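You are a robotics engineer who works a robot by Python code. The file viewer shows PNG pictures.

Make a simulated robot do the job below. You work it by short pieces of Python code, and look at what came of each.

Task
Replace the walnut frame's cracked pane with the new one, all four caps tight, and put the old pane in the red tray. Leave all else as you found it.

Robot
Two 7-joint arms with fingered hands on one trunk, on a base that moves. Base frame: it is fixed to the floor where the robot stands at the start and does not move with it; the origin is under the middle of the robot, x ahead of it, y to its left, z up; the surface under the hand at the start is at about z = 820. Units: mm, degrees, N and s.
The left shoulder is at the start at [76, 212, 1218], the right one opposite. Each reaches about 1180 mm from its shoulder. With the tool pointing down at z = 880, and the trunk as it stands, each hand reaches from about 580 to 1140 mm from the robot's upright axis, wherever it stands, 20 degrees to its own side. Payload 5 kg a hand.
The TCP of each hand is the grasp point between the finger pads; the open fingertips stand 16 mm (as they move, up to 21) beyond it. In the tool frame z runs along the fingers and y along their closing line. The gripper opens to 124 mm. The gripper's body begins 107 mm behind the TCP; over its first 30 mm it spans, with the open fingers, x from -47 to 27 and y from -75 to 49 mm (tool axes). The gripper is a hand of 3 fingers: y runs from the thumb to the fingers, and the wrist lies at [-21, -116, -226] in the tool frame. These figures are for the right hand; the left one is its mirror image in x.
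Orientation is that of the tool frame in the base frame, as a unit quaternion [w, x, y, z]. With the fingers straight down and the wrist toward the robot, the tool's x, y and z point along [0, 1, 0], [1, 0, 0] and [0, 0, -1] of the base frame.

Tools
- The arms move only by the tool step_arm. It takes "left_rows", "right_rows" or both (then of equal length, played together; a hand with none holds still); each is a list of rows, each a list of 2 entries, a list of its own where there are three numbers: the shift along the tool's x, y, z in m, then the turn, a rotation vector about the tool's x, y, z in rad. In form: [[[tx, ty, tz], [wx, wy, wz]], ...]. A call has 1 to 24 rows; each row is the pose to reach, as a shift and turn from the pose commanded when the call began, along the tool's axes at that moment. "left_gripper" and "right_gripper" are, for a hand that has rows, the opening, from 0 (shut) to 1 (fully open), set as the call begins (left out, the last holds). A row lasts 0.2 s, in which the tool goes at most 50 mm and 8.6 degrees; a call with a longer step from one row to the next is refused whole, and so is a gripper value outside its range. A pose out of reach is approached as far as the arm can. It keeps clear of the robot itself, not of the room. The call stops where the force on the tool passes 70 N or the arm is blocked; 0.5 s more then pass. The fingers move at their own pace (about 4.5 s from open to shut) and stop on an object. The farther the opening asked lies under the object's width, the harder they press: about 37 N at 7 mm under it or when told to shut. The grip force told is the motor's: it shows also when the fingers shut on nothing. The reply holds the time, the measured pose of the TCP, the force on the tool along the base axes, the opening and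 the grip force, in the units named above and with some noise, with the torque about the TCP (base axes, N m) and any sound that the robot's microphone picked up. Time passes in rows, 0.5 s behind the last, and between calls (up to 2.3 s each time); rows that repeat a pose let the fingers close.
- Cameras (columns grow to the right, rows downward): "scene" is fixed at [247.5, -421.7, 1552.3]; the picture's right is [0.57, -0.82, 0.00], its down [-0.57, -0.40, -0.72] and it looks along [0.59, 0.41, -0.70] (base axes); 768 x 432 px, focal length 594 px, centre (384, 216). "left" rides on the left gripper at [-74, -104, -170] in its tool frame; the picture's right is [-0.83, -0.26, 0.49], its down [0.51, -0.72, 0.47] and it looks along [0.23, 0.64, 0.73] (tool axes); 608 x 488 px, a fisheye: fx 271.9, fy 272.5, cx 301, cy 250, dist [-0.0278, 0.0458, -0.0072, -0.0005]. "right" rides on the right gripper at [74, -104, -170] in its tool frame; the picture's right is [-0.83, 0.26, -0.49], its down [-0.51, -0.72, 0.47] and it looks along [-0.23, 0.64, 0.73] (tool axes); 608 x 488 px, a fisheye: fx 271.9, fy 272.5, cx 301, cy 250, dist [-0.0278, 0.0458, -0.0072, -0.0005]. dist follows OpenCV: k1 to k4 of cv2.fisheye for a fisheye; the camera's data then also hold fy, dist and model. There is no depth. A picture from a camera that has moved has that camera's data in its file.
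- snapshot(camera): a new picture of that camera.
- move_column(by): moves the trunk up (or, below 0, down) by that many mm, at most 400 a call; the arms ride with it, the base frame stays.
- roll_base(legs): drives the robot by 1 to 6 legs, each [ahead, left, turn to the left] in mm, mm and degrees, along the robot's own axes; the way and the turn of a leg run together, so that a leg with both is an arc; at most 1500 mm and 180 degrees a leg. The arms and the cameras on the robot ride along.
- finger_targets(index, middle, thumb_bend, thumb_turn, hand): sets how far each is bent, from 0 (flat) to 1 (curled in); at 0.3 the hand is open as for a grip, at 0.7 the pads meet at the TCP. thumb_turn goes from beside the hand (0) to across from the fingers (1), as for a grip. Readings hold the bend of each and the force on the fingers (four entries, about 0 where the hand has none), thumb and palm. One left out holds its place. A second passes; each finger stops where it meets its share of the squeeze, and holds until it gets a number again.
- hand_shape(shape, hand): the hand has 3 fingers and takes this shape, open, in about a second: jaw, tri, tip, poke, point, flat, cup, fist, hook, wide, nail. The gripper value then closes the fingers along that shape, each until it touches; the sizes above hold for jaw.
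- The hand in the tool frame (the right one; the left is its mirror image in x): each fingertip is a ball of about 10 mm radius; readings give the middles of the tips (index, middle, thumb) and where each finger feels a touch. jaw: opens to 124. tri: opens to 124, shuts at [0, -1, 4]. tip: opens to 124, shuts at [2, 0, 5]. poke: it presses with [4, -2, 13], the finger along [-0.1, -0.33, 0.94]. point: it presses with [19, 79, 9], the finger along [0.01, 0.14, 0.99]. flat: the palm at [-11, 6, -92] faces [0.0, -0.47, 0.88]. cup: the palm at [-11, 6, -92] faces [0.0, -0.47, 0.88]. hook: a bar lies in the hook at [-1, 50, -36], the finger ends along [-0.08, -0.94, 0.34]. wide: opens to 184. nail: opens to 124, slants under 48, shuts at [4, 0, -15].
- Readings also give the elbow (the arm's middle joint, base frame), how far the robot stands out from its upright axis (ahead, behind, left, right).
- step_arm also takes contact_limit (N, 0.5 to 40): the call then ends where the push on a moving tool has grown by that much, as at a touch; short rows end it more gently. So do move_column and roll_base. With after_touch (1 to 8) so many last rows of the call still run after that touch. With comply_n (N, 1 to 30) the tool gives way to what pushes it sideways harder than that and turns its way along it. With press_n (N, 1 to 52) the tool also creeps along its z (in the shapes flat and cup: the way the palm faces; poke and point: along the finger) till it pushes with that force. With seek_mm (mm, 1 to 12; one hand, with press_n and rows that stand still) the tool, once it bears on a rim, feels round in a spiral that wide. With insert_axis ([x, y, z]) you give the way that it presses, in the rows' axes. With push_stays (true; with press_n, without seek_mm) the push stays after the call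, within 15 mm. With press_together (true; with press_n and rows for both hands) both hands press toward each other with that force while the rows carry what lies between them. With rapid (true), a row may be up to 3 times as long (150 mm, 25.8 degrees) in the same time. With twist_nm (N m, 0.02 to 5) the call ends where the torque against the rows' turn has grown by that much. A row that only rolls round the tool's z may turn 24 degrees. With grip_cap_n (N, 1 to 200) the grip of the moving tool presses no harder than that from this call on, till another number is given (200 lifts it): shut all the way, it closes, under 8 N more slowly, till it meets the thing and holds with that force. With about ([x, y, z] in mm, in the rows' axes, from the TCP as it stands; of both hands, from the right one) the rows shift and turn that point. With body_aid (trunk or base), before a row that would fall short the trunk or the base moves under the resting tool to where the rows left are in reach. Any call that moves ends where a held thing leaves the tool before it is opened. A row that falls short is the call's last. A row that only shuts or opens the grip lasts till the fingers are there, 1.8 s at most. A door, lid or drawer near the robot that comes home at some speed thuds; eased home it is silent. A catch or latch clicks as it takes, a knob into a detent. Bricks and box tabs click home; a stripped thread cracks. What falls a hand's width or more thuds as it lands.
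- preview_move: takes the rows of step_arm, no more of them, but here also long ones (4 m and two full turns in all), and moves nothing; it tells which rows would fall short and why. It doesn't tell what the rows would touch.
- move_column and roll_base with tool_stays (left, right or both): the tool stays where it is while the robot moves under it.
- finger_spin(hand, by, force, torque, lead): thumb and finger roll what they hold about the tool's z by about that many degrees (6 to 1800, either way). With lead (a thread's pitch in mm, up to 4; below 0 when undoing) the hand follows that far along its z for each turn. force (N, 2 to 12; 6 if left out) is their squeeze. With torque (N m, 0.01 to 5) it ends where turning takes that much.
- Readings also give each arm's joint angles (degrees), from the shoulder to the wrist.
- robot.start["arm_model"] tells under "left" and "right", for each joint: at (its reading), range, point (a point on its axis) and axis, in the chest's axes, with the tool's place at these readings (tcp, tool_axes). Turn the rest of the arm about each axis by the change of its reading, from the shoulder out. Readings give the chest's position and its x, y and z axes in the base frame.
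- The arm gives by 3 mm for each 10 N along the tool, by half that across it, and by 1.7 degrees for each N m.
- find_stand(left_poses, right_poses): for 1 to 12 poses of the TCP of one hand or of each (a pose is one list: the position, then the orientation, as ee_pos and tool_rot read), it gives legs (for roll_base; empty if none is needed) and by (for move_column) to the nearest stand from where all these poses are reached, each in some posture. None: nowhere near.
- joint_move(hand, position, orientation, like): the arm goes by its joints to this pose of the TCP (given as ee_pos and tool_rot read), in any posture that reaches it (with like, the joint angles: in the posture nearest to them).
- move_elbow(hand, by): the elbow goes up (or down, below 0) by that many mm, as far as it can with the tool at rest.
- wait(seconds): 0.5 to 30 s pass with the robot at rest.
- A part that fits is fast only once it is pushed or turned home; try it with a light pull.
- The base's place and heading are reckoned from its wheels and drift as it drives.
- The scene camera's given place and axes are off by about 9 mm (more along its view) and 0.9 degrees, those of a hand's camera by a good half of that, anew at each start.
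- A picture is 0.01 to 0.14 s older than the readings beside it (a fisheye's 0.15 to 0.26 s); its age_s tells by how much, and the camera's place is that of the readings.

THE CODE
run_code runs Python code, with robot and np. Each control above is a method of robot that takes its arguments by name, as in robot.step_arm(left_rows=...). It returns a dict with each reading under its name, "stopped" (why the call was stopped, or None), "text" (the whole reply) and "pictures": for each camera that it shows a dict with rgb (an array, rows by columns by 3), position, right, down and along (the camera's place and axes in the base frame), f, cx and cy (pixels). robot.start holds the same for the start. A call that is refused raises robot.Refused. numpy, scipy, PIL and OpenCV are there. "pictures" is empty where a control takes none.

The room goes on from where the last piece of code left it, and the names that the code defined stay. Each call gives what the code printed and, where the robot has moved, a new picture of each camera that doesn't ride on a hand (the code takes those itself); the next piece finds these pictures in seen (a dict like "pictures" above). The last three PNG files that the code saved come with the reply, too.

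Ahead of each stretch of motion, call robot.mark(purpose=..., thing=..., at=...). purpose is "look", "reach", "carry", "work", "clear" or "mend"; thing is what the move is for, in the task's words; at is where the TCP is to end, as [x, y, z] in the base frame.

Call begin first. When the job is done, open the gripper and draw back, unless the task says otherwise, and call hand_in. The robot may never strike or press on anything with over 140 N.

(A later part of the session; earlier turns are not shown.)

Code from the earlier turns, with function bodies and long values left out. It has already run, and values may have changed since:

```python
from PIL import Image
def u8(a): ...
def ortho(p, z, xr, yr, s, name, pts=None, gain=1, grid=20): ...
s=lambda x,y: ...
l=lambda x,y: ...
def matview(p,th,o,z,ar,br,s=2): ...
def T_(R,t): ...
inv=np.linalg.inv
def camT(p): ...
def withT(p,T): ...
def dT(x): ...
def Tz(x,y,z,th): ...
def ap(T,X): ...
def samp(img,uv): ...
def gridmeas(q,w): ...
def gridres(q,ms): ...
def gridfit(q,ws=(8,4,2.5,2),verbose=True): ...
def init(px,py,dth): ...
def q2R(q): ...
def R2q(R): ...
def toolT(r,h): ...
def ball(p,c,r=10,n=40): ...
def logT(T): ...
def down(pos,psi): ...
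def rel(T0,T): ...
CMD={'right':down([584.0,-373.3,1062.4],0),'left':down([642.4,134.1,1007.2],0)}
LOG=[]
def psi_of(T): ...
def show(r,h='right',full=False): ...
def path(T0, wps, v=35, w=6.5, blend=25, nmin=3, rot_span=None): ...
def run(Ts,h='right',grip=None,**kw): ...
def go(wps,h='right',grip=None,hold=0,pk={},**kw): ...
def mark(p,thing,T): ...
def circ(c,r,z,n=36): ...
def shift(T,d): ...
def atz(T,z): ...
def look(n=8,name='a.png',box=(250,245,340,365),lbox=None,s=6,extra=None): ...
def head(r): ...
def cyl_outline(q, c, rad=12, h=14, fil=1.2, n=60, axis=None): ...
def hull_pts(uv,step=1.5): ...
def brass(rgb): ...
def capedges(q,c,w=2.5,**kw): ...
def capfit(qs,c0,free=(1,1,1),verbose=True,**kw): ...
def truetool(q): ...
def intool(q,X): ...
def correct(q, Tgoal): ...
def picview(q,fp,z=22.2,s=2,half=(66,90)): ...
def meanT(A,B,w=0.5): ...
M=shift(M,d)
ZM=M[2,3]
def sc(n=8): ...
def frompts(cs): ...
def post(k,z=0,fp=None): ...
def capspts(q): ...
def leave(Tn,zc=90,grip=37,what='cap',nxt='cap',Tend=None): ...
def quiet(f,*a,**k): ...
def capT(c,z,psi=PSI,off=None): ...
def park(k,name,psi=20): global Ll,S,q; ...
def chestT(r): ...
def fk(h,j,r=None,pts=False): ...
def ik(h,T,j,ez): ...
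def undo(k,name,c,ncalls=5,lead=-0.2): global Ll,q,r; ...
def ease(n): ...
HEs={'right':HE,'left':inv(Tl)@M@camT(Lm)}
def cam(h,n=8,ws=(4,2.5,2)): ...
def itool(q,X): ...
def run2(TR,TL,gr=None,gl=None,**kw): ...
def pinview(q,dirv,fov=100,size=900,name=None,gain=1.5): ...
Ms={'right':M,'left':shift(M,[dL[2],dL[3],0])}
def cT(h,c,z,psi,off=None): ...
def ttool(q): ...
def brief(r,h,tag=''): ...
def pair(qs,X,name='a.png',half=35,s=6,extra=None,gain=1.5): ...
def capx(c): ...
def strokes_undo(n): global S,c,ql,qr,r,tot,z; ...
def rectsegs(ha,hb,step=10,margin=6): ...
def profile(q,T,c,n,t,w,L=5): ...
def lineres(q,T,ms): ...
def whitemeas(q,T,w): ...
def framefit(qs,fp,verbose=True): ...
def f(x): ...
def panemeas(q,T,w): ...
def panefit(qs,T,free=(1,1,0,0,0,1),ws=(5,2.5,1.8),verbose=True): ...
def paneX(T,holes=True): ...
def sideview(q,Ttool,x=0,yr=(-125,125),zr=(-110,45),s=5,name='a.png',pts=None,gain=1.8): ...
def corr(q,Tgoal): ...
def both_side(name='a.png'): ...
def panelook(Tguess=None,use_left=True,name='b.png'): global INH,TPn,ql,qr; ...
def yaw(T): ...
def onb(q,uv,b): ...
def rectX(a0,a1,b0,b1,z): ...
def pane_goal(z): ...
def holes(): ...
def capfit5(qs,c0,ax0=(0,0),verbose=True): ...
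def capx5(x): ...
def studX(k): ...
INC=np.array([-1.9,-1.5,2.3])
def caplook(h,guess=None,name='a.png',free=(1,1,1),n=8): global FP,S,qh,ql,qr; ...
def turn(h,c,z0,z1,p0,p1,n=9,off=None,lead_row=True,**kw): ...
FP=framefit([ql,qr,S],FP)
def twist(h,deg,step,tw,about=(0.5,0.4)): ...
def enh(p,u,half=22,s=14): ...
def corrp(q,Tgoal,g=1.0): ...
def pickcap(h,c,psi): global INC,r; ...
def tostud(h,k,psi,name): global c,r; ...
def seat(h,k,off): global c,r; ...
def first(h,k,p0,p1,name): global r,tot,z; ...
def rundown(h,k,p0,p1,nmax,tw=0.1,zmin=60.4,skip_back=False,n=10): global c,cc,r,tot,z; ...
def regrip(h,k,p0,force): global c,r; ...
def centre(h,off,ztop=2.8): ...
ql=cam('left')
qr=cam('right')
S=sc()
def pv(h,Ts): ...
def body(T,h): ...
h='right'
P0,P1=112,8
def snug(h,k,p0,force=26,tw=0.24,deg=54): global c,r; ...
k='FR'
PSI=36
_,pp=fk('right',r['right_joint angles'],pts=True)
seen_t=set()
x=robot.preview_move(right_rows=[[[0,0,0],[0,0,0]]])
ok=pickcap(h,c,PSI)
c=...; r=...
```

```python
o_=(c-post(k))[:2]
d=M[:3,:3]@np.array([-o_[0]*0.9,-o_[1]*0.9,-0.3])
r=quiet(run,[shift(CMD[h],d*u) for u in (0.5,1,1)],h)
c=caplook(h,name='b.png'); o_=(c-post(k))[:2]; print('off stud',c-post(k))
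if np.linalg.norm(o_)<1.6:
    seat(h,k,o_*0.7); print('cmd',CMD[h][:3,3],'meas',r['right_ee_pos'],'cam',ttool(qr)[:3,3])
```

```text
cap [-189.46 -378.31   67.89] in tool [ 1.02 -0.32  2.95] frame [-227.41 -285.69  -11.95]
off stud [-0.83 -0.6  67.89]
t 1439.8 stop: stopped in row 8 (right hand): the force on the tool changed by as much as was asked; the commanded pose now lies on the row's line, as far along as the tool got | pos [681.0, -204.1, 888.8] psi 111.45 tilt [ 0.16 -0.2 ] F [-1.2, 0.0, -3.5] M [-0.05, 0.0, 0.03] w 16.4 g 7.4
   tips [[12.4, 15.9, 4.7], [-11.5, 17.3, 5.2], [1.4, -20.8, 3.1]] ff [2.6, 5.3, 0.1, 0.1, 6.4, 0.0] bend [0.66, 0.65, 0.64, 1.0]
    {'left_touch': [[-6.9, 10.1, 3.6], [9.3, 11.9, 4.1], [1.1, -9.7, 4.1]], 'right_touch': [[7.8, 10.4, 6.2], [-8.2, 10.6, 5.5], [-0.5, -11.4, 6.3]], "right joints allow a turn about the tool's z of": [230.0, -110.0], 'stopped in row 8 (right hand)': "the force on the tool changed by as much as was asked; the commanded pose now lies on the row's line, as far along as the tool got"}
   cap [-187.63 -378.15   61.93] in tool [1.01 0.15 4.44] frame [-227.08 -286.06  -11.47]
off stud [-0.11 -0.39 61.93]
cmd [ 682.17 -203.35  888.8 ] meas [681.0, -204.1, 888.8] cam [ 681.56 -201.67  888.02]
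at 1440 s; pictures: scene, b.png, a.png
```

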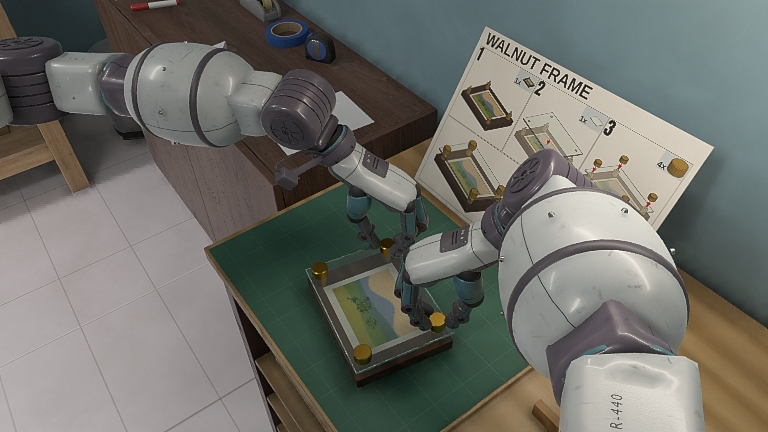

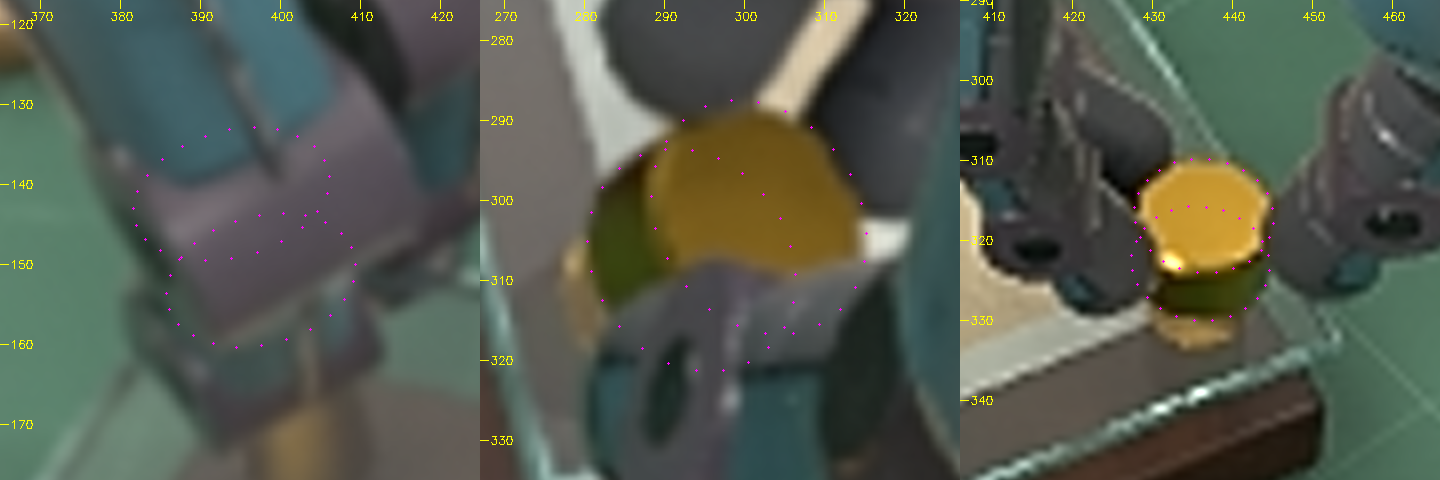

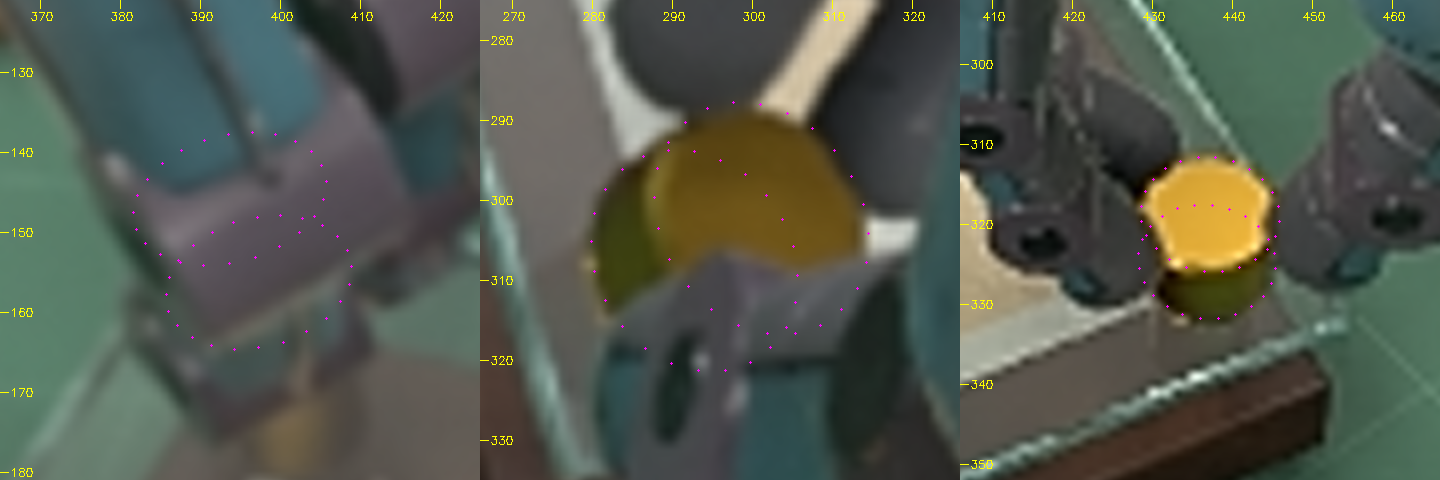

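```python
P0,P1=112,2
pn=post(k); mark('work','far right cap',cT(h,pn,60,P1))
e=itool(qh,c); ax=ap(inv(Ms[h])@CMD[h],[e[0],e[1],0]); print('ax',ax,'post',pn)
a1=np.r_[0.3*ax[:2]+0.7*pn[:2],63.3]; a0=np.r_[ax[:2],64.6]
Ts=[cT(h,a0,65.2,P0,e)]+[cT(h,a0+(a1-a0)*u,(a0+(a1-a0)*u)[2],P0+(P1-P0)*u,e) for u in ease(14)]
r=quiet(run,Ts,h,twist_nm=0.12); brief(r,h,'first'); brief(r,'left','L'); print(r['right_joint angles'])
tot=P0-P1
c=caplook(h,[*post(k)[:2],61.3]); print('off stud',c-post(k),'cmd',ap(inv(Ms[h]),CMD[h][:3,3]),'cam',ap(inv(Ms[h]),ttool(qr)[:3,3]))
```

```text
ax [-186.5  -379.53   67.15] post [-187.52 -377.76    0.  ]
first t 1443.0  pos [-187.07 -380.26   66.05] psi 1.8 F [0.5, 2.6, 2.2] M [-0.01, 0.04, 0.05] w 16.4 g 8.2 touch [[6.4, 9.3, 5.2], [-8.2, 10.1, 4.8], [-1.4, -12.0, 5.0]] 
L t 1443.0  pos [-159.02 -217.49   62.85] psi -62.9 F [-1.2, -2.2, -0.2] M [-0.02, 0.01, 0.02] w 18.2 g 7.8 touch [[-7.2, 10.9, 3.8], [8.9, 12.7, 3.9], [1.1, -10.1, 4.5]] 
[-39.0, 102.1, 53.1, 126.7, 50.5, -51.9, 61.9]
   cap [-187.72 -378.76   61.13] in tool [0.99 0.76 4.03] frame [-227.37 -287.1   -11.49]
off stud [ 0.13  0.04 61.13] cmd [-186.99 -379.29   63.3 ] cam [-188.03 -379.99   65.15]
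at 1443 s; pictures: scene, a.png
```

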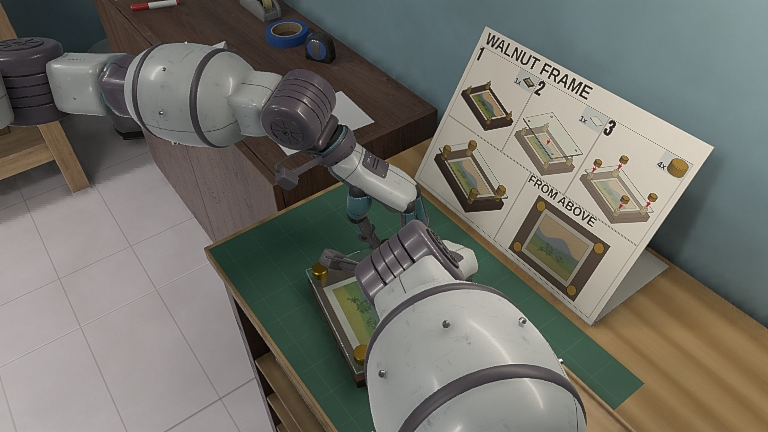

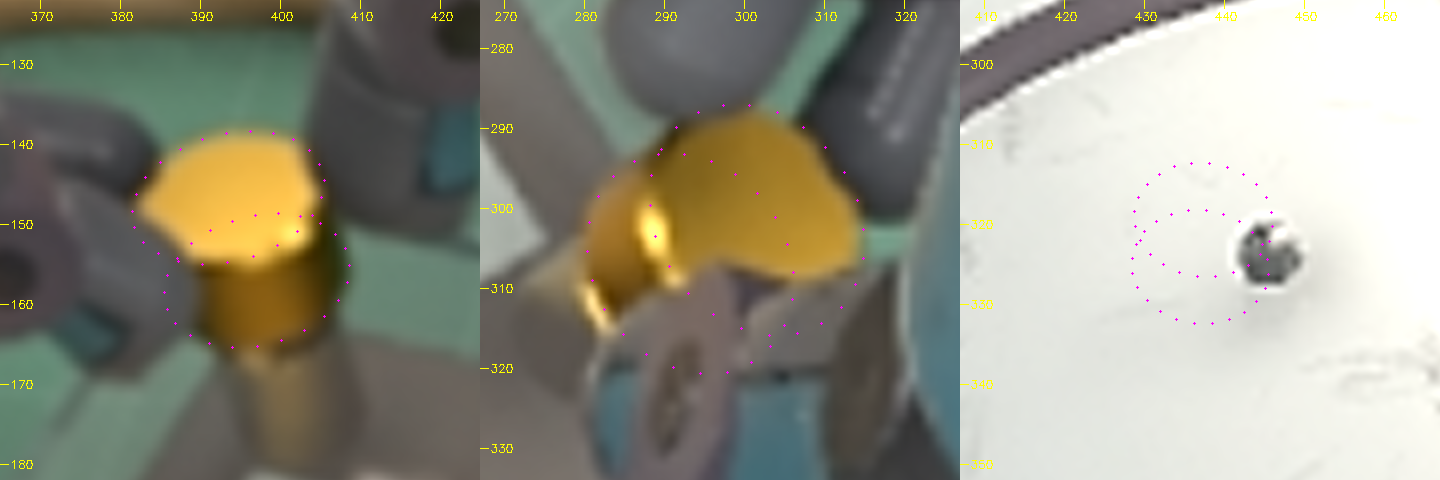

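```python
cc=np.array([-187.3,-379.2]); z=61.8
res=rundown(h,k,P0,P1,6,tw=0.1,n=12,zmin=60.0); print(res,cc); brief(r,'left','L'); print(r['right_joint angles'],r['right_elbow'])
```

```text
cap [-186.51 -377.99   61.54] in tool [ 0.08 -1.28  1.02] frame [-226.36 -286.35  -11.09]
fwd 220 z 62.0 t 1450.6  pos [-186.97 -378.43   62.15] psi 1.5 F [4.1, 4.0, -0.5] M [0.03, -0.05, 0.05] w 14.7 g 8.0 touch [[7.1, 8.6, 5.2], [-10.5, 10.5, 5.2], [-0.1, -11.5, 3.0]] 
   cap [-187.6  -378.37   61.35] in tool [0.75 0.08 1.51] frame [-227.26 -286.34  -11.24]
fwd 331 z 62.0 t 1459.3  pos [-188.73 -379.47   61.95] psi 1.5 F [0.9, 4.3, 0.3] M [0.03, -0.02, 0.02] w 17.7 g 7.8 touch [[6.8, 11.2, 4.0], [-8.2, 12.7, 3.2], [0.1, -9.8, 2.9]] 
   cap [-187.4  -378.59   61.19] in tool [ 0.52 -0.45  1.39] frame [-227.12 -286.61  -11.17]
fwd 441 z 62.0 t 1467.9  pos [-188.77 -378.74   61.35] psi 1.6 F [3.2, 4.8, 0.1] M [0.03, 0.01, 0.0] w 19.1 g 8.7 touch [[7.0, 10.2, 5.0], [-8.1, 12.0, 4.7], [-0.4, -12.0, 2.8]] 
   cap [-188.27 -377.61   60.57] in tool [1.14 0.83 1.5 ] frame [-227.65 -285.7   -11.35]
fwd 552 z 61.9 t 1476.1  pos [-188.09 -377.65   61.55] psi 1.4 F [-0.8, 2.9, 0.6] M [0.02, 0.02, 0.04] w 13.7 g 8.0 touch [[7.5, 11.2, 4.9], [-7.4, 12.2, 5.3], [-0.2, -10.9, 4.1]] 
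   cap [-187.49 -378.78   60.67] in tool [ 1.09 -0.54  1.47] frame [-226.86 -286.71  -11.38]
fwd 662 z 61.9 t 1483.5  pos [-188.34 -379.65   60.55] psi 1.6 F [1.4, 3.1, 0.3] M [0.07, -0.03, 0.0] w 14.2 g 7.9 touch [[8.4, 9.1, 5.4], [-9.1, 11.3, 5.3], [-0.2, -10.7, 3.7]] 
   cap [-186.37 -377.86   60.15] in tool [-0.84 -0.68  0.85] frame [-226.86 -286.38  -10.65]
fwd 772 z 62.2 t 1491.3  pos [-187.14 -379.44   62.65] psi 1.8 F [3.1, 5.6, -0.4] M [0.06, -0.03, 0.03] w 15.8 g 8.5 touch [[7.4, 8.7, 5.2], [-8.9, 11.8, 5.0], [-0.3, -10.4, 2.7]] 
more [-187.14 -379.43]
L t 1491.3  pos [-158.25 -219.98   61.55] psi -62.8 F [-2.4, -5.7, -0.6] M [-0.04, 0.01, -0.03] w 14.6 g 8.3 touch [[-8.3, 9.8, 4.9], [8.2, 12.6, 4.3], [0.2, -9.4, 4.2]] 
[-27.8, 105.2, 38.1, 126.5, 48.6, -47.6, 66.5] [265.0, -512.7, 1270.0]
at 1491 s; pictures: scene, a.png
```

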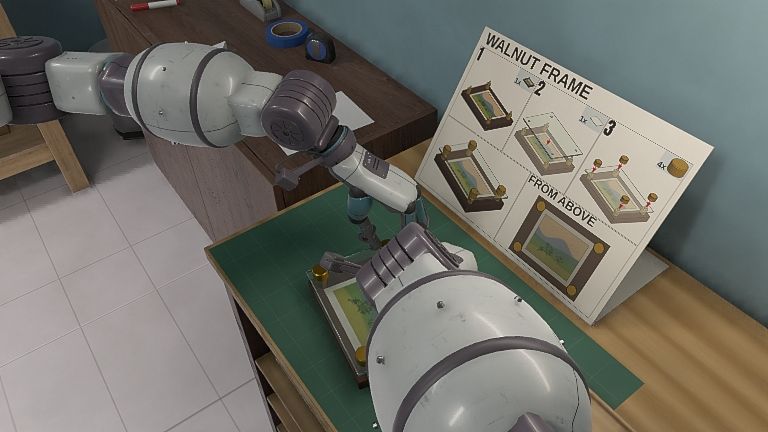

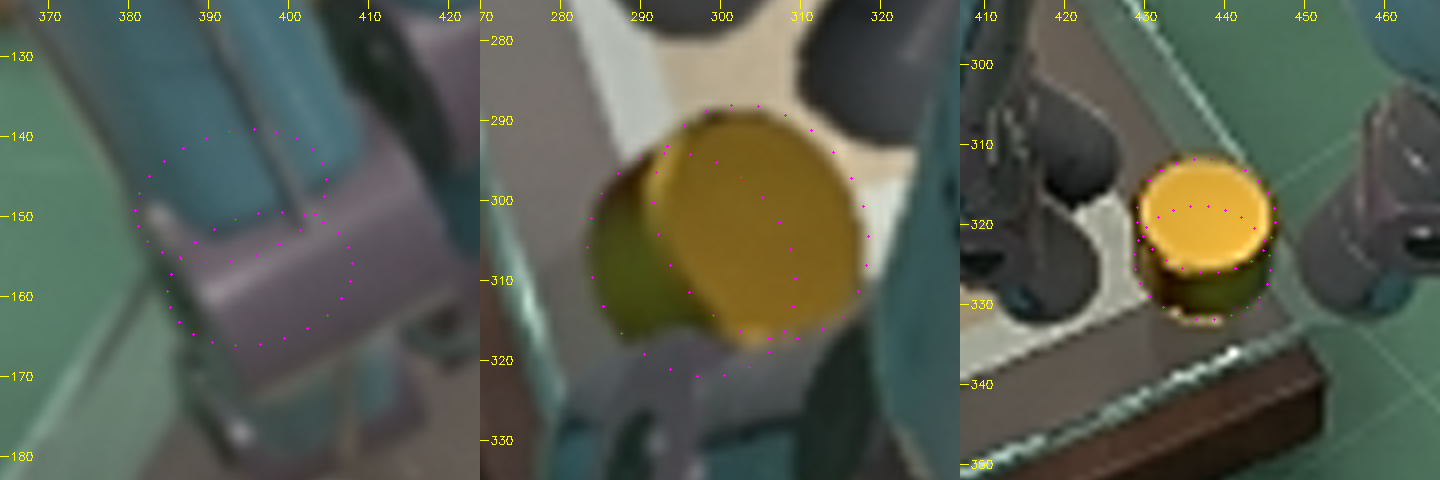

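```python
DRIFT=np.array([0.3,2.2])
def axT(h,c,z,p,off=None): return cT(h,np.asarray(c)[:2]+DRIFT*(P0-p)/(P0-P1),z,p,off)
def turn(h,c,z0,z1,p0,p1,n=9,off=None,lead_row=True,**kw):
    Ts=([CMD[h]] if lead_row else [])+[axT(h,c,z0+(z1-z0)*u,p0+(p1-p0)*u,off) for u in ease(n)]
    r=quiet(run,Ts,h,**kw)
    if r['stopped']:
        p_=psi_of(toolT(r,h)); u=np.clip((p_-p0)/(p1-p0),0,1); CMD[h]=axT(h,c,z0+(z1-z0)*u,p_,off)
    return r
z=61.7
res=rundown(h,k,P0,P1,7,tw=0.1,n=12,zmin=60.0); print(res,cc); brief(r,'left','L'); print(r['right_joint angles'],r['right_elbow'])
```

```text
cap [-187.17 -378.08   59.81] in tool [0.16 0.04 2.47] frame [-227.19 -286.34  -10.99]
fwd 882 z 61.1 t 1499.8  pos [-187.78 -377.65   62.15] psi 1.8 F [0.5, 2.1, -0.1] M [0.01, -0.02, 0.03] w 16.3 g 7.6 touch [[7.2, 8.3, 4.6], [-9.6, 10.7, 5.3], [-0.3, -11.7, 4.4]] 
   cap [-187.49 -377.87   59.55] in tool [-0.26 -0.11  1.53] frame [-226.92 -285.91  -11.39]
fwd 993 z 61.0 t 1507.7  pos [-186.72 -376.75   59.95] psi 1.5 F [0.9, 1.7, 0.1] M [-0.01, -0.04, 0.06] w 15.8 g 8.0 touch [[6.4, 9.0, 5.0], [-7.9, 12.8, 5.3], [-1.8, -11.0, 3.0]] 
   cap [-186.59 -377.89   59.13] in tool [-1.09 -0.75  1.99] frame [-226.76 -286.29  -10.88]
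fwd 1103 z 60.6 t 1515.5  pos [-187.16 -376.69   60.45] psi 1.6 F [4.6, 0.1, -0.5] M [0.0, -0.02, 0.04] w 14.9 g 8.4 touch [[6.5, 8.8, 5.2], [-8.2, 12.5, 4.5], [-0.9, -11.2, 3.2]] 
   cap [-186.8  -380.26   59.31] in tool [ 0.57 -2.71  1.58] frame [-227.03 -288.46  -10.89]
fwd 1213 z 60.5 t 1523.2  pos [-186.52 -379.12   60.65] psi 1.8 F [3.2, 4.1, 0.0] M [0.06, -0.02, 0.05] w 16.0 g 8.0 touch [[8.3, 7.4, 5.5], [-9.7, 9.8, 4.7], [0.5, -13.2, 3.8]] 
   cap [-187.43 -378.08   58.79] in tool [-0.76  1.76  2.33] frame [-227.35 -286.23  -11.04]
fwd 1324 z 60.0 t 1531.0  pos [-188.88 -377.51   59.85] psi 1.8 F [3.4, 5.7, 0.0] M [0.02, -0.02, 0.04] w 15.1 g 7.9 touch [[7.4, 10.1, 4.6], [-9.2, 14.1, 5.9], [0.1, -9.4, 3.6]] 
   cap [-186.19 -378.28   58.16] in tool [-1.15 -0.46  1.33] frame [-226.78 -287.06  -10.56]
fwd 1434 z 60.3 t 1539.7  pos [-187.83 -378.09   59.05] psi 1.3 F [1.7, 3.6, -0.1] M [0.03, -0.01, 0.05] w 15.1 g 7.8 touch [[6.0, 9.0, 4.9], [-8.9, 13.2, 5.6], [-2.0, -10.3, 4.2]] 
   cap [-185.02 -378.42   58.04] in tool [-1.83 -0.98  2.85] frame [-225.85 -287.16  -10.43]
fwd 1543 z 59.7 t 1548.4 stopped in row 13 (right hand): the torque grew by the amount asked; the commanded pose is now the measured on pos [-186.95 -376.09   59.15] psi 3.3 F [1.2, 2.9, -1.2] M [0.03, 0.03, 0.08] w 14.0 g 7.6 touch [[5.7, 6.2, 3.3], [-10.8, 13.1, 5.2], [-1.9, -10.5, 4.5]] 
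stop [-185.85 -380.42]
L t 1548.4 stopped in row 13 (right hand): the torque grew by the amount asked; the commanded pose is now the measured on pos [-158.93 -218.94   62.25] psi -62.9 F [-0.5, -3.1, -0.2] M [-0.05, 0.0, -0.01] w 14.9 g 7.4 touch [[-7.8, 11.5, 5.2], [8.9, 12.3, 5.0], [1.4, -9.7, 4.1]] 
[-32.1, 104.8, 41.6, 125.8, 48.2, -46.8, 65.0] [267.1, -514.2, 1266.0]
at 1548 s; pictures: scene, a.png
```

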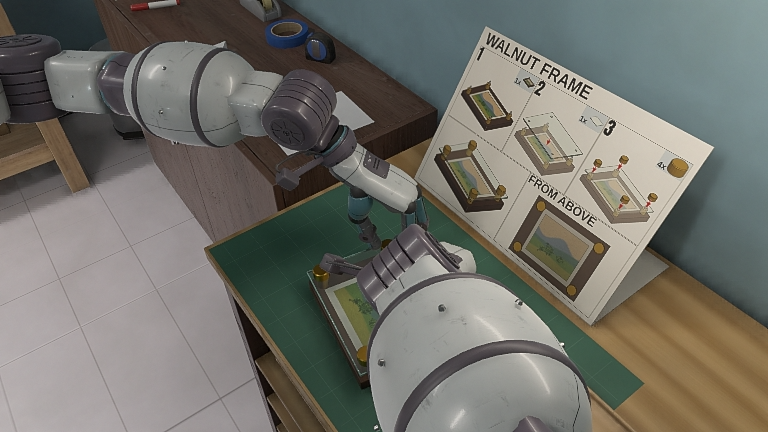

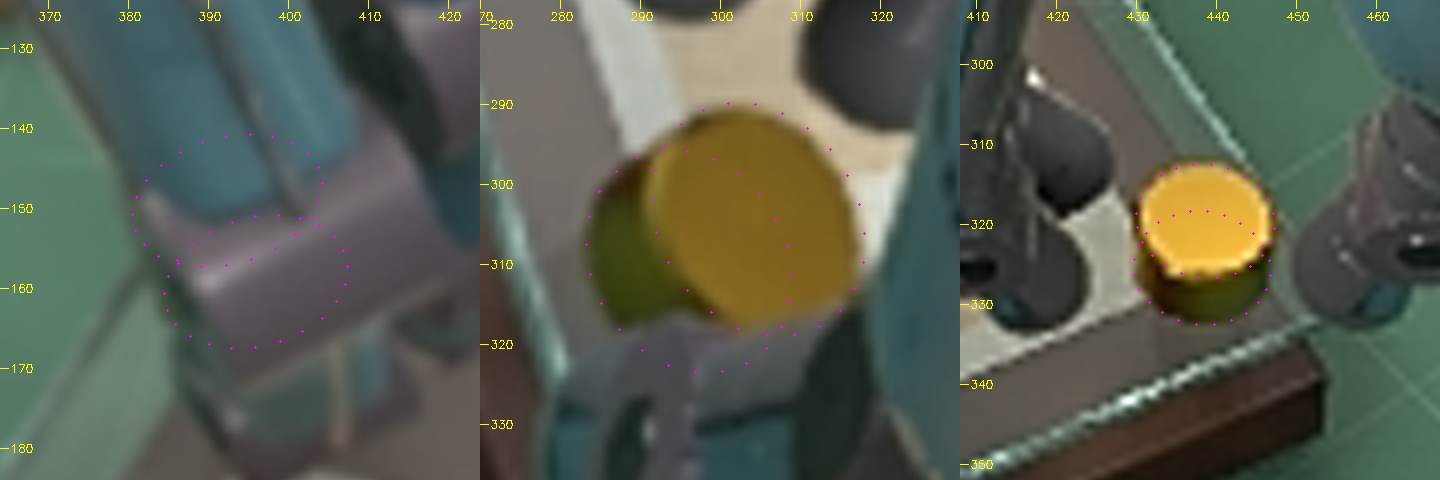

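```python
T0=CMD[h]; p_=psi_of(T0); z=59.8
Ts=[T0,T0]+[axT(h,cc,z,p_+(110-p_)*u) for u in ease(9)]
r=quiet(run,Ts+[Ts[-1]],h,grip=34/124); brief(r,h,'back')
c=caplook(h,[*post(k)[:2],57.6]); e=itool(qh,c)
if np.linalg.norm(e[:2])<5 and e[2]<5:
    T=CMD[h]@dT([e[0]-0.4,0.8*(e[1]-0.5),np.clip(0.7*(e[2]-1.6),-1,1),0,0,0])
    r=quiet(run,[meanT(CMD[h],T)]+[T]*7,h,grip=0,grip_cap_n=22); brief(r,h,'grip'); print(r[h+'_fingertips'],r[h+'_finger forces'])
    c=caplook(h,c,name='b.png'); e=itool(qh,c)
    if r[h+'_gripper_width']>10 and all(t is not None for t in r.get(h+'_touch',[None])) and e[2]<3.3:
        r=twist(h,44,2,float(np.clip(0.22-r[h+'_torque'][2],0.15,0.28)),about=(0,0.5)); brief(r,'left','L')
```

```text
back t 1552.3  pos [-185.44 -381.28   62.05] psi 109.7 F [-0.4, -0.2, -1.0] M [-0.02, 0.0, -0.01] w 35.4 g 0.2 touch None 
   cap [-184.1  -380.23   57.7 ] in tool [-0.14 -2.21  4.09] frame [-225.7  -289.41   -9.94]
grip t 1554.4  pos [-183.35 -382.98   59.65] psi 109.7 F [-1.5, -2.7, 0.7] M [-0.01, 0.0, 0.02] w 16.1 g 17.8 touch [[5.8, 10.2, 5.0], [-8.4, 12.5, 5.1], [-0.8, -10.4, 3.6]] 
[[12.0, 12.3, 5.8], [-12.6, 17.6, 4.6], [0.8, -17.7, 3.5]] [5.6, 6.8, 0.0, 0.0, 13.5, 0.0]
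   cap [-183.94 -380.42   58.02] in tool [-1.26  0.63  2.14] frame [-225.71 -289.42   -9.95]
twist t 1561.5  pos [-186.34 -382.34   60.85] psi 66.1 F [-4.6, 2.9, 2.2] M [-0.02, 0.01, 0.14] w 13.9 g 22.0 touch [[5.0, 5.6, 4.9], [-10.1, 14.6, 6.2], [-1.1, -8.7, 4.8]] 
    [[11.8, 8.5, 4.2], [-12.2, 21.0, 6.0], [2.6, -15.2, 2.4]] [7.3, 16.3, 0.0, 0.0, 16.8, 0.0] turned 43.9
L t 1561.5  pos [-158.7  -219.29   62.05] psi -62.8 F [2.9, 0.3, -0.3] M [-0.01, 0.01, 0.02] w 13.8 g 8.2 touch [[-7.0, 10.2, 4.8], [9.0, 12.2, 4.8], [1.7, -10.7, 4.8]]
at 1562 s; pictures: scene, a.png, b.png
```

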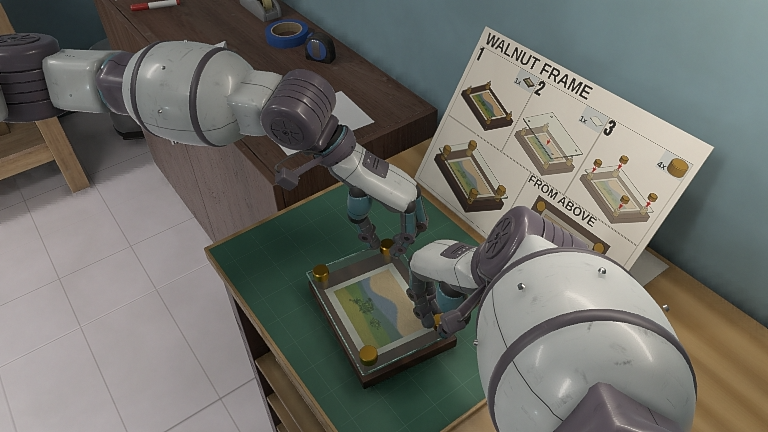

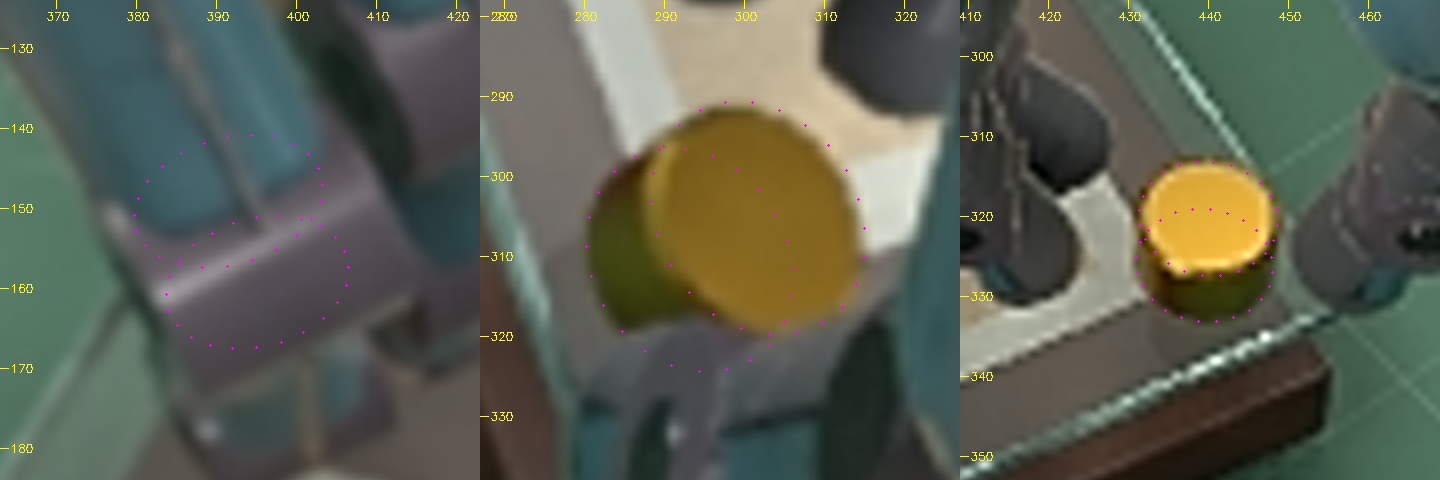

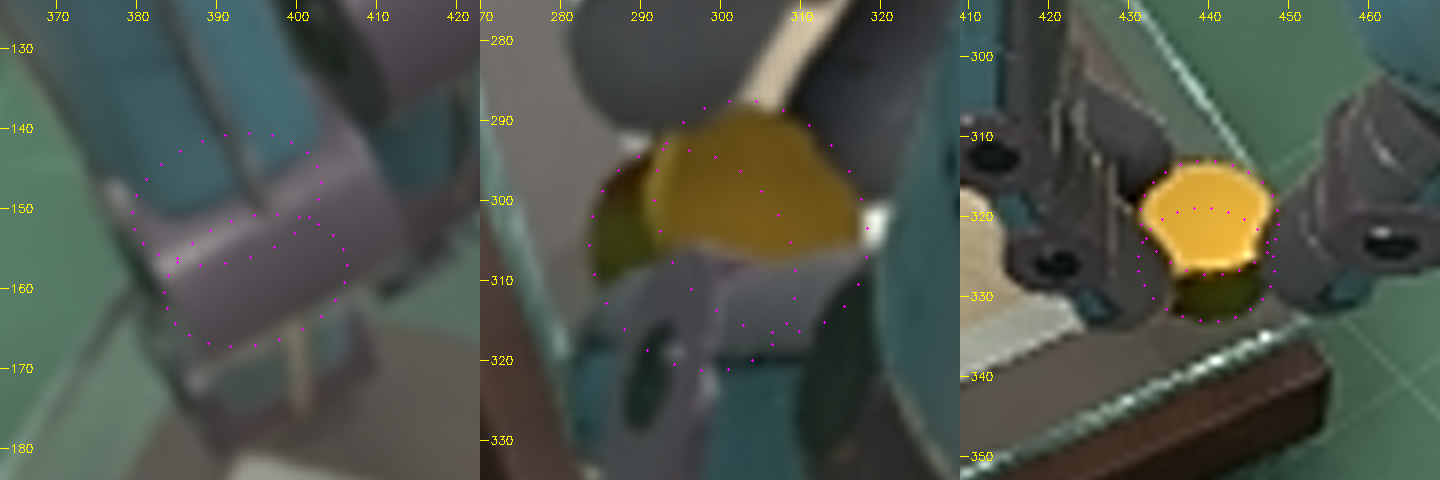

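```python
T0=CMD[h]; p_=psi_of(T0); ql=cam('left'); qr=cam('right'); S=sc(); FP=framefit([ql,qr,S],FP)
a0=ap(inv(Ms[h])@T0,[0,0.6,0]); cc=post(k)[:2]+[1.5,-1.2]; z=a0[2]; print(a0,cc)
Ts=[T0,T0]+[cT(h,a0[:2]+(cc-a0[:2])*u,z+0.3,p_+(108-p_)*u) for u in ease(6)]
r=quiet(run,Ts+[Ts[-1]]*2,h,grip=32/124); brief(r,h,'back')
c=caplook(h,[*post(k)[:2],57.5]); e=itool(qh,c)
if np.linalg.norm(e[:2])<5 and e[2]<5:
    T=CMD[h]@dT([e[0]-0.8,0.8*(e[1]-0.3),np.clip(0.7*(e[2]-1.4),-1,1),0,0,0])
    r=quiet(run,[meanT(CMD[h],T)]+[T]*7,h,grip=0,grip_cap_n=22); brief(r,h,'grip'); print(r[h+'_fingertips'],r[h+'_finger forces'])
    c=caplook(h,c,name='b.png'); e=itool(qh,c)
    if r[h+'_gripper_width']>10 and all(t is not None for t in r.get(h+'_touch',[None])) and e[2]<3.3:
        r=twist(h,36,2,float(np.clip(0.23-r[h+'_torque'][2],0.15,0.28)),about=(0,0.5)); brief(r,'left','L')
```

```text
frame [-224.64 -289.7    -9.11] [47, 31, 36] 0.05
[-183.98 -381.7    58.8 ] [-179.84 -380.88]
back t 1566.2  pos [-179.57 -382.29   58.95] psi 107.7 F [0.2, -0.7, -0.1] M [0.01, -0.03, 0.02] w 32.8 g 0.0 touch None 
   cap [-181.68 -380.14   57.89] in tool [0.81 1.9  2.57] frame [-224.65 -289.73   -9.14]
grip t 1569.0  pos [-179.45 -381.72   59.95] psi 107.7 F [2.1, -2.6, 0.3] M [-0.03, 0.0, 0.08] w 15.2 g 22.3 touch [[7.1, 11.0, 3.6], [-8.7, 10.8, 4.1], [0.3, -11.3, 2.8]] 
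[[12.4, 16.5, 4.3], [-12.8, 15.5, 5.0], [-0.1, -18.4, 3.6]] [8.4, 10.3, 0.1, 0.0, 21.0, 0.0]
   cap [-181.64 -380.15   57.81] in tool [1.27 0.69 1.38] frame [-224.64 -289.73   -9.11]
twist t 1572.8 stopped in row 12 (right hand): the torque grew by the amount asked; the commanded pose is now the measured on pos [-182.06 -383.06   58.65] psi 86.2 F [1.1, -2.8, 0.3] M [-0.03, 0.01, 0.23] w 13.9 g 21.6 touch [[7.9, 11.0, 3.7], [-8.0, 12.1, 5.6], [-0.4, -10.0, 2.7]] 
    [[13.1, 14.8, 4.0], [-12.8, 15.5, 5.0], [0.1, -18.0, 4.4]] [12.3, 13.2, 0.0, 0.0, 20.9, 0.0] turned 21.8
L t 1572.8 stopped in row 12 (right hand): the torque grew by the amount asked; the commanded pose is now the measured on pos [-159.32 -218.44   61.55] psi -62.8 F [0.5, 1.4, -0.1] M [0.01, -0.02, 0.0] w 14.8 g 7.7 touch [[-7.3, 9.9, 4.4], [8.8, 11.1, 5.2], [1.7, -10.2, 4.5]]
at 1573 s; pictures: scene, a.png, b.png
```

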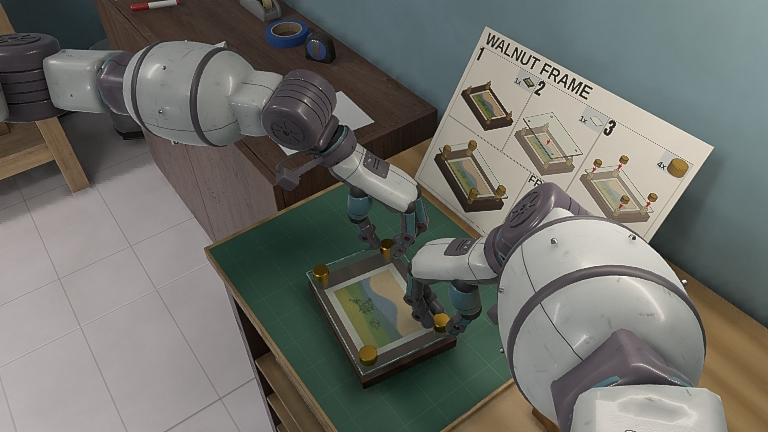

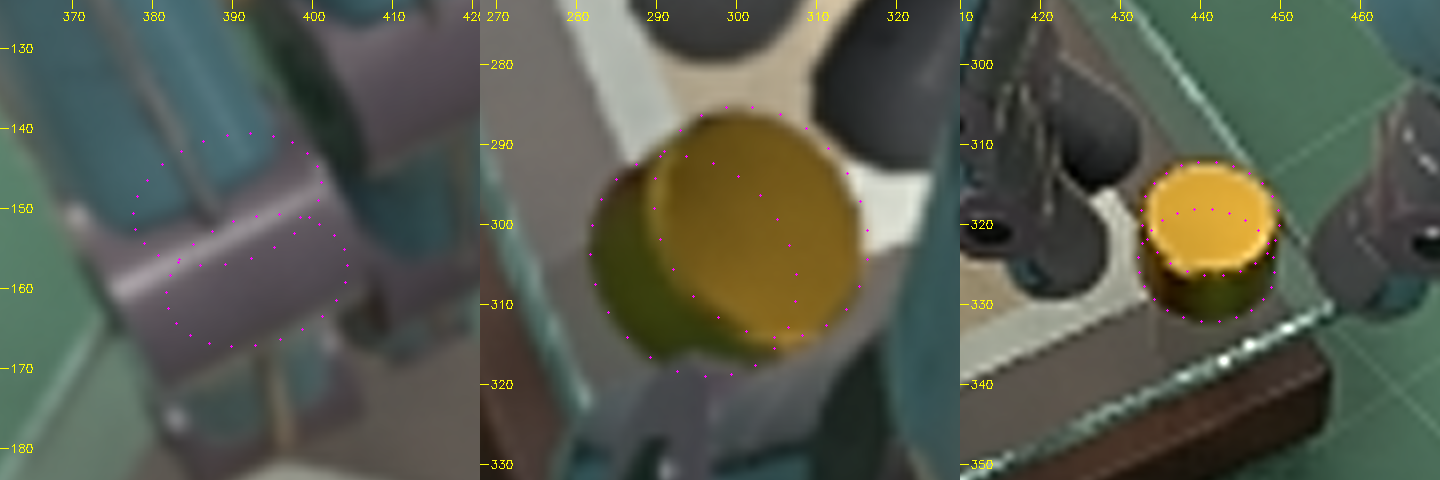

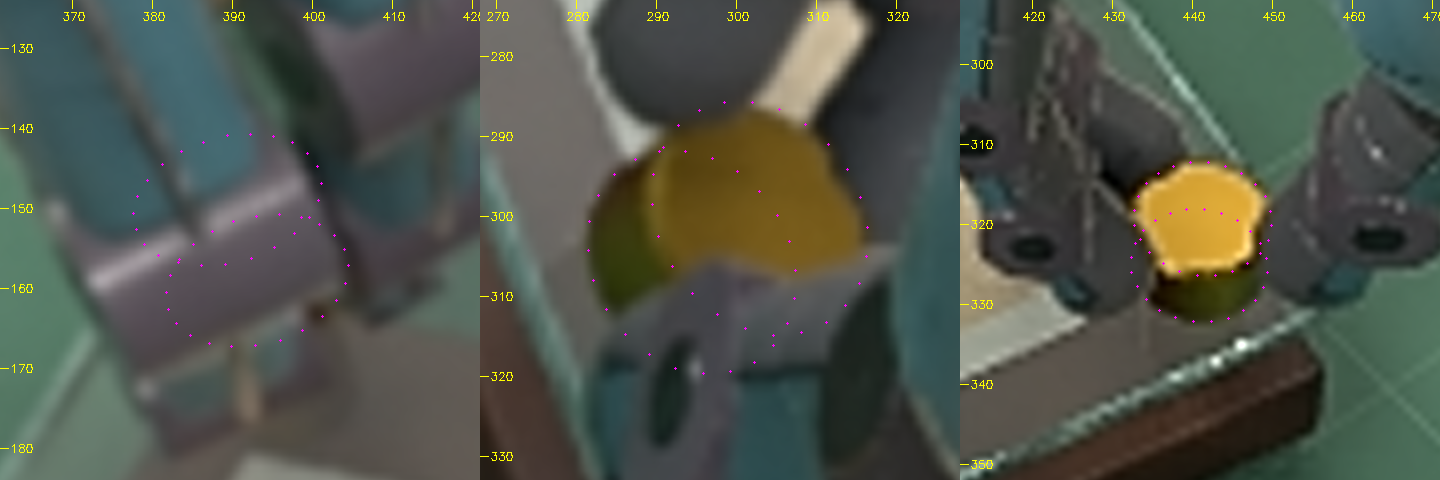

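```python
h='left'; k='FL'
c=caplook(h,[*post(k)[:2],57.3],name=None); e=itool(qh,c)
T0=CMD[h]; p_=psi_of(T0); a0=ap(inv(Ms[h])@T0,[0,0.6,0])
err=post(k)[:2]-ap(camT(qh)@inv(HEs[h]),[0,0.6,0])[:2]; ztrue=ap(camT(qh)@inv(HEs[h]),[0,0,0])[2]; print(a0,err,ztrue)
cc=a0[:2]+0.8*err; z=a0[2]+np.clip(60.0-ztrue,-2,0.5)
mark('mend','far left cap',cT(h,post(k),60,-70))
TLs=[T0,T0,T0]+[cT(h,a0[:2]+(cc-a0[:2])*u,a0[2]+(z-a0[2])*u,p_+(-42-p_)*u) for u in ease(5)]
r=quiet(run2,[CMD['right']],TLs+[TLs[-1]]*2,gr=0.0,gl=32/124,grip_cap_n=8); brief(r,'left','L'); brief(r,'right','R')
c=caplook(h,[*post(k)[:2],57.3]); e=itool(qh,c)
```

```text
cap [-155.56 -218.12   56.97] in tool [2.71 1.06 4.53] frame [-224.84 -289.71   -9.27]
[-159.58 -218.46   61.95] [2.38 1.82] 61.503147499417196
L t 1576.2  pos [-155.78 -218.26   60.05] psi -42.4 F [-0.2, -0.5, -0.1] M [0.02, 0.04, -0.01] w 30.3 g 0.1 touch [None, None, [-4.3, -31.6, 17.4]] 
R t 1576.2  pos [-182.03 -382.52   58.55] psi 86.1 F [1.9, 0.5, 0.1] M [0.05, -0.01, 0.11] w 16.4 g 8.5 touch [[6.8, 11.2, 3.9], [-6.8, 11.2, 5.3], [0.6, -10.8, 3.9]] 
   cap [-156.1  -218.35   57.81] in tool [0.02 0.01 1.95] frame [-224.86 -289.69   -9.27]
at 1576 s; pictures: scene, a.png
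```

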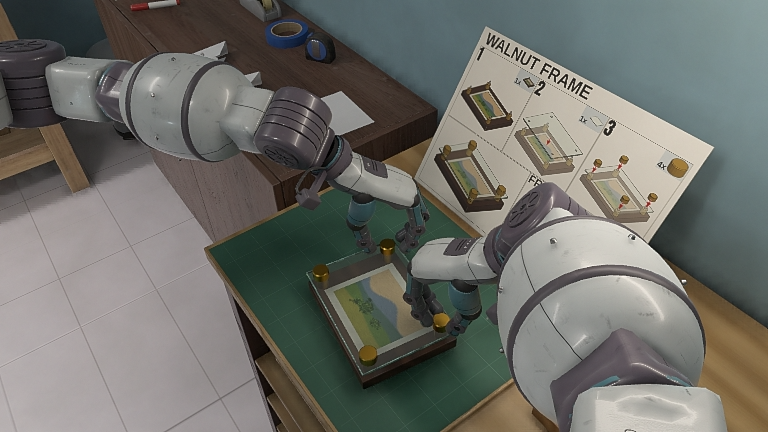

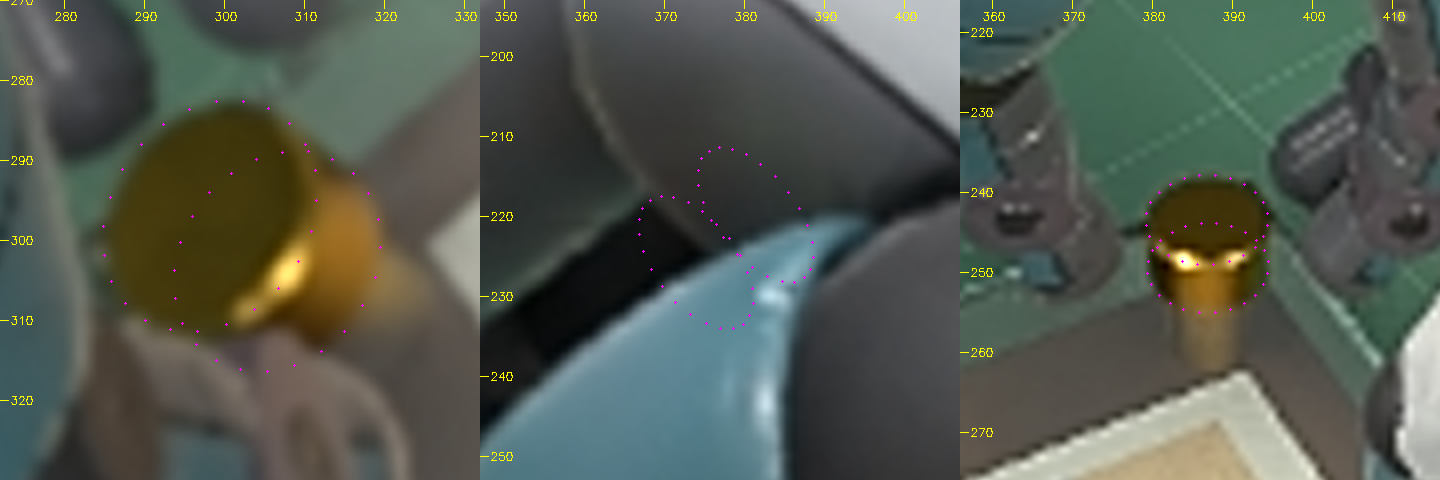

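```python
T=CMD[h]@dT([0.3,-0.3,-0.3,0,0,0])
r=quiet(run,[T]*6,h,grip=0,grip_cap_n=22); brief(r,h,'grip'); print(r[h+'_fingertips'],r[h+'_finger forces'])
if r[h+'_gripper_width']>10 and all(t is not None for t in r.get(h+'_touch',[None])):
    r=twist(h,36,2,float(np.clip(0.23-r[h+'_torque'][2],0.15,0.28)),about=(0,0.5)); brief(r,'right','R')
c=caplook(h,c)
```

```text
grip t 1578.4  pos [-157.56 -217.4    60.15] psi -42.2 F [-1.9, 0.5, -0.3] M [-0.01, -0.04, -0.06] w 15.0 g 22.4 touch [[-9.2, 11.3, 4.9], [9.3, 10.0, 4.8], [0.4, -11.0, 3.6]] 
[[-12.8, 15.8, 5.8], [13.0, 15.9, 5.1], [0.2, -18.9, 3.5]] [10.1, 9.0, 0.1, 0.0, 21.1, 0.1]
twist t 1581.7 stopped in row 11 (left hand): the torque grew by the amount asked; the commanded pose is now the measured one pos [-155.86 -217.12   61.25] psi -62.2 F [-0.6, 0.5, -0.3] M [-0.04, -0.03, 0.23] w 13.7 g 22.2 touch [[-9.2, 12.7, 5.8], [7.7, 10.1, 7.7], [-1.4, -9.0, 4.2]] 
    [[-11.4, 15.9, 4.6], [12.2, 14.1, 4.3], [-3.4, -18.6, 2.3]] [14.2, 17.4, 0.0, 0.0, 22.8, 0.0] turned 20.2
R t 1581.7 stopped in row 11 (left hand): the torque grew by the amount asked; the commanded pose is now the measured one pos [-182.19 -382.68   58.65] psi 86.0 F [0.3, -0.2, 0.7] M [0.03, 0.02, 0.05] w 16.0 g 8.9 touch [[6.3, 12.0, 5.8], [-7.1, 12.3, 4.8], [0.0, -11.2, 3.1]] 
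   cap [-155.07 -218.64   57.15] in tool [-0.97  1.71  2.54] frame [-224.76 -289.65   -9.66]
at 1582 s; pictures: scene, a.png
```

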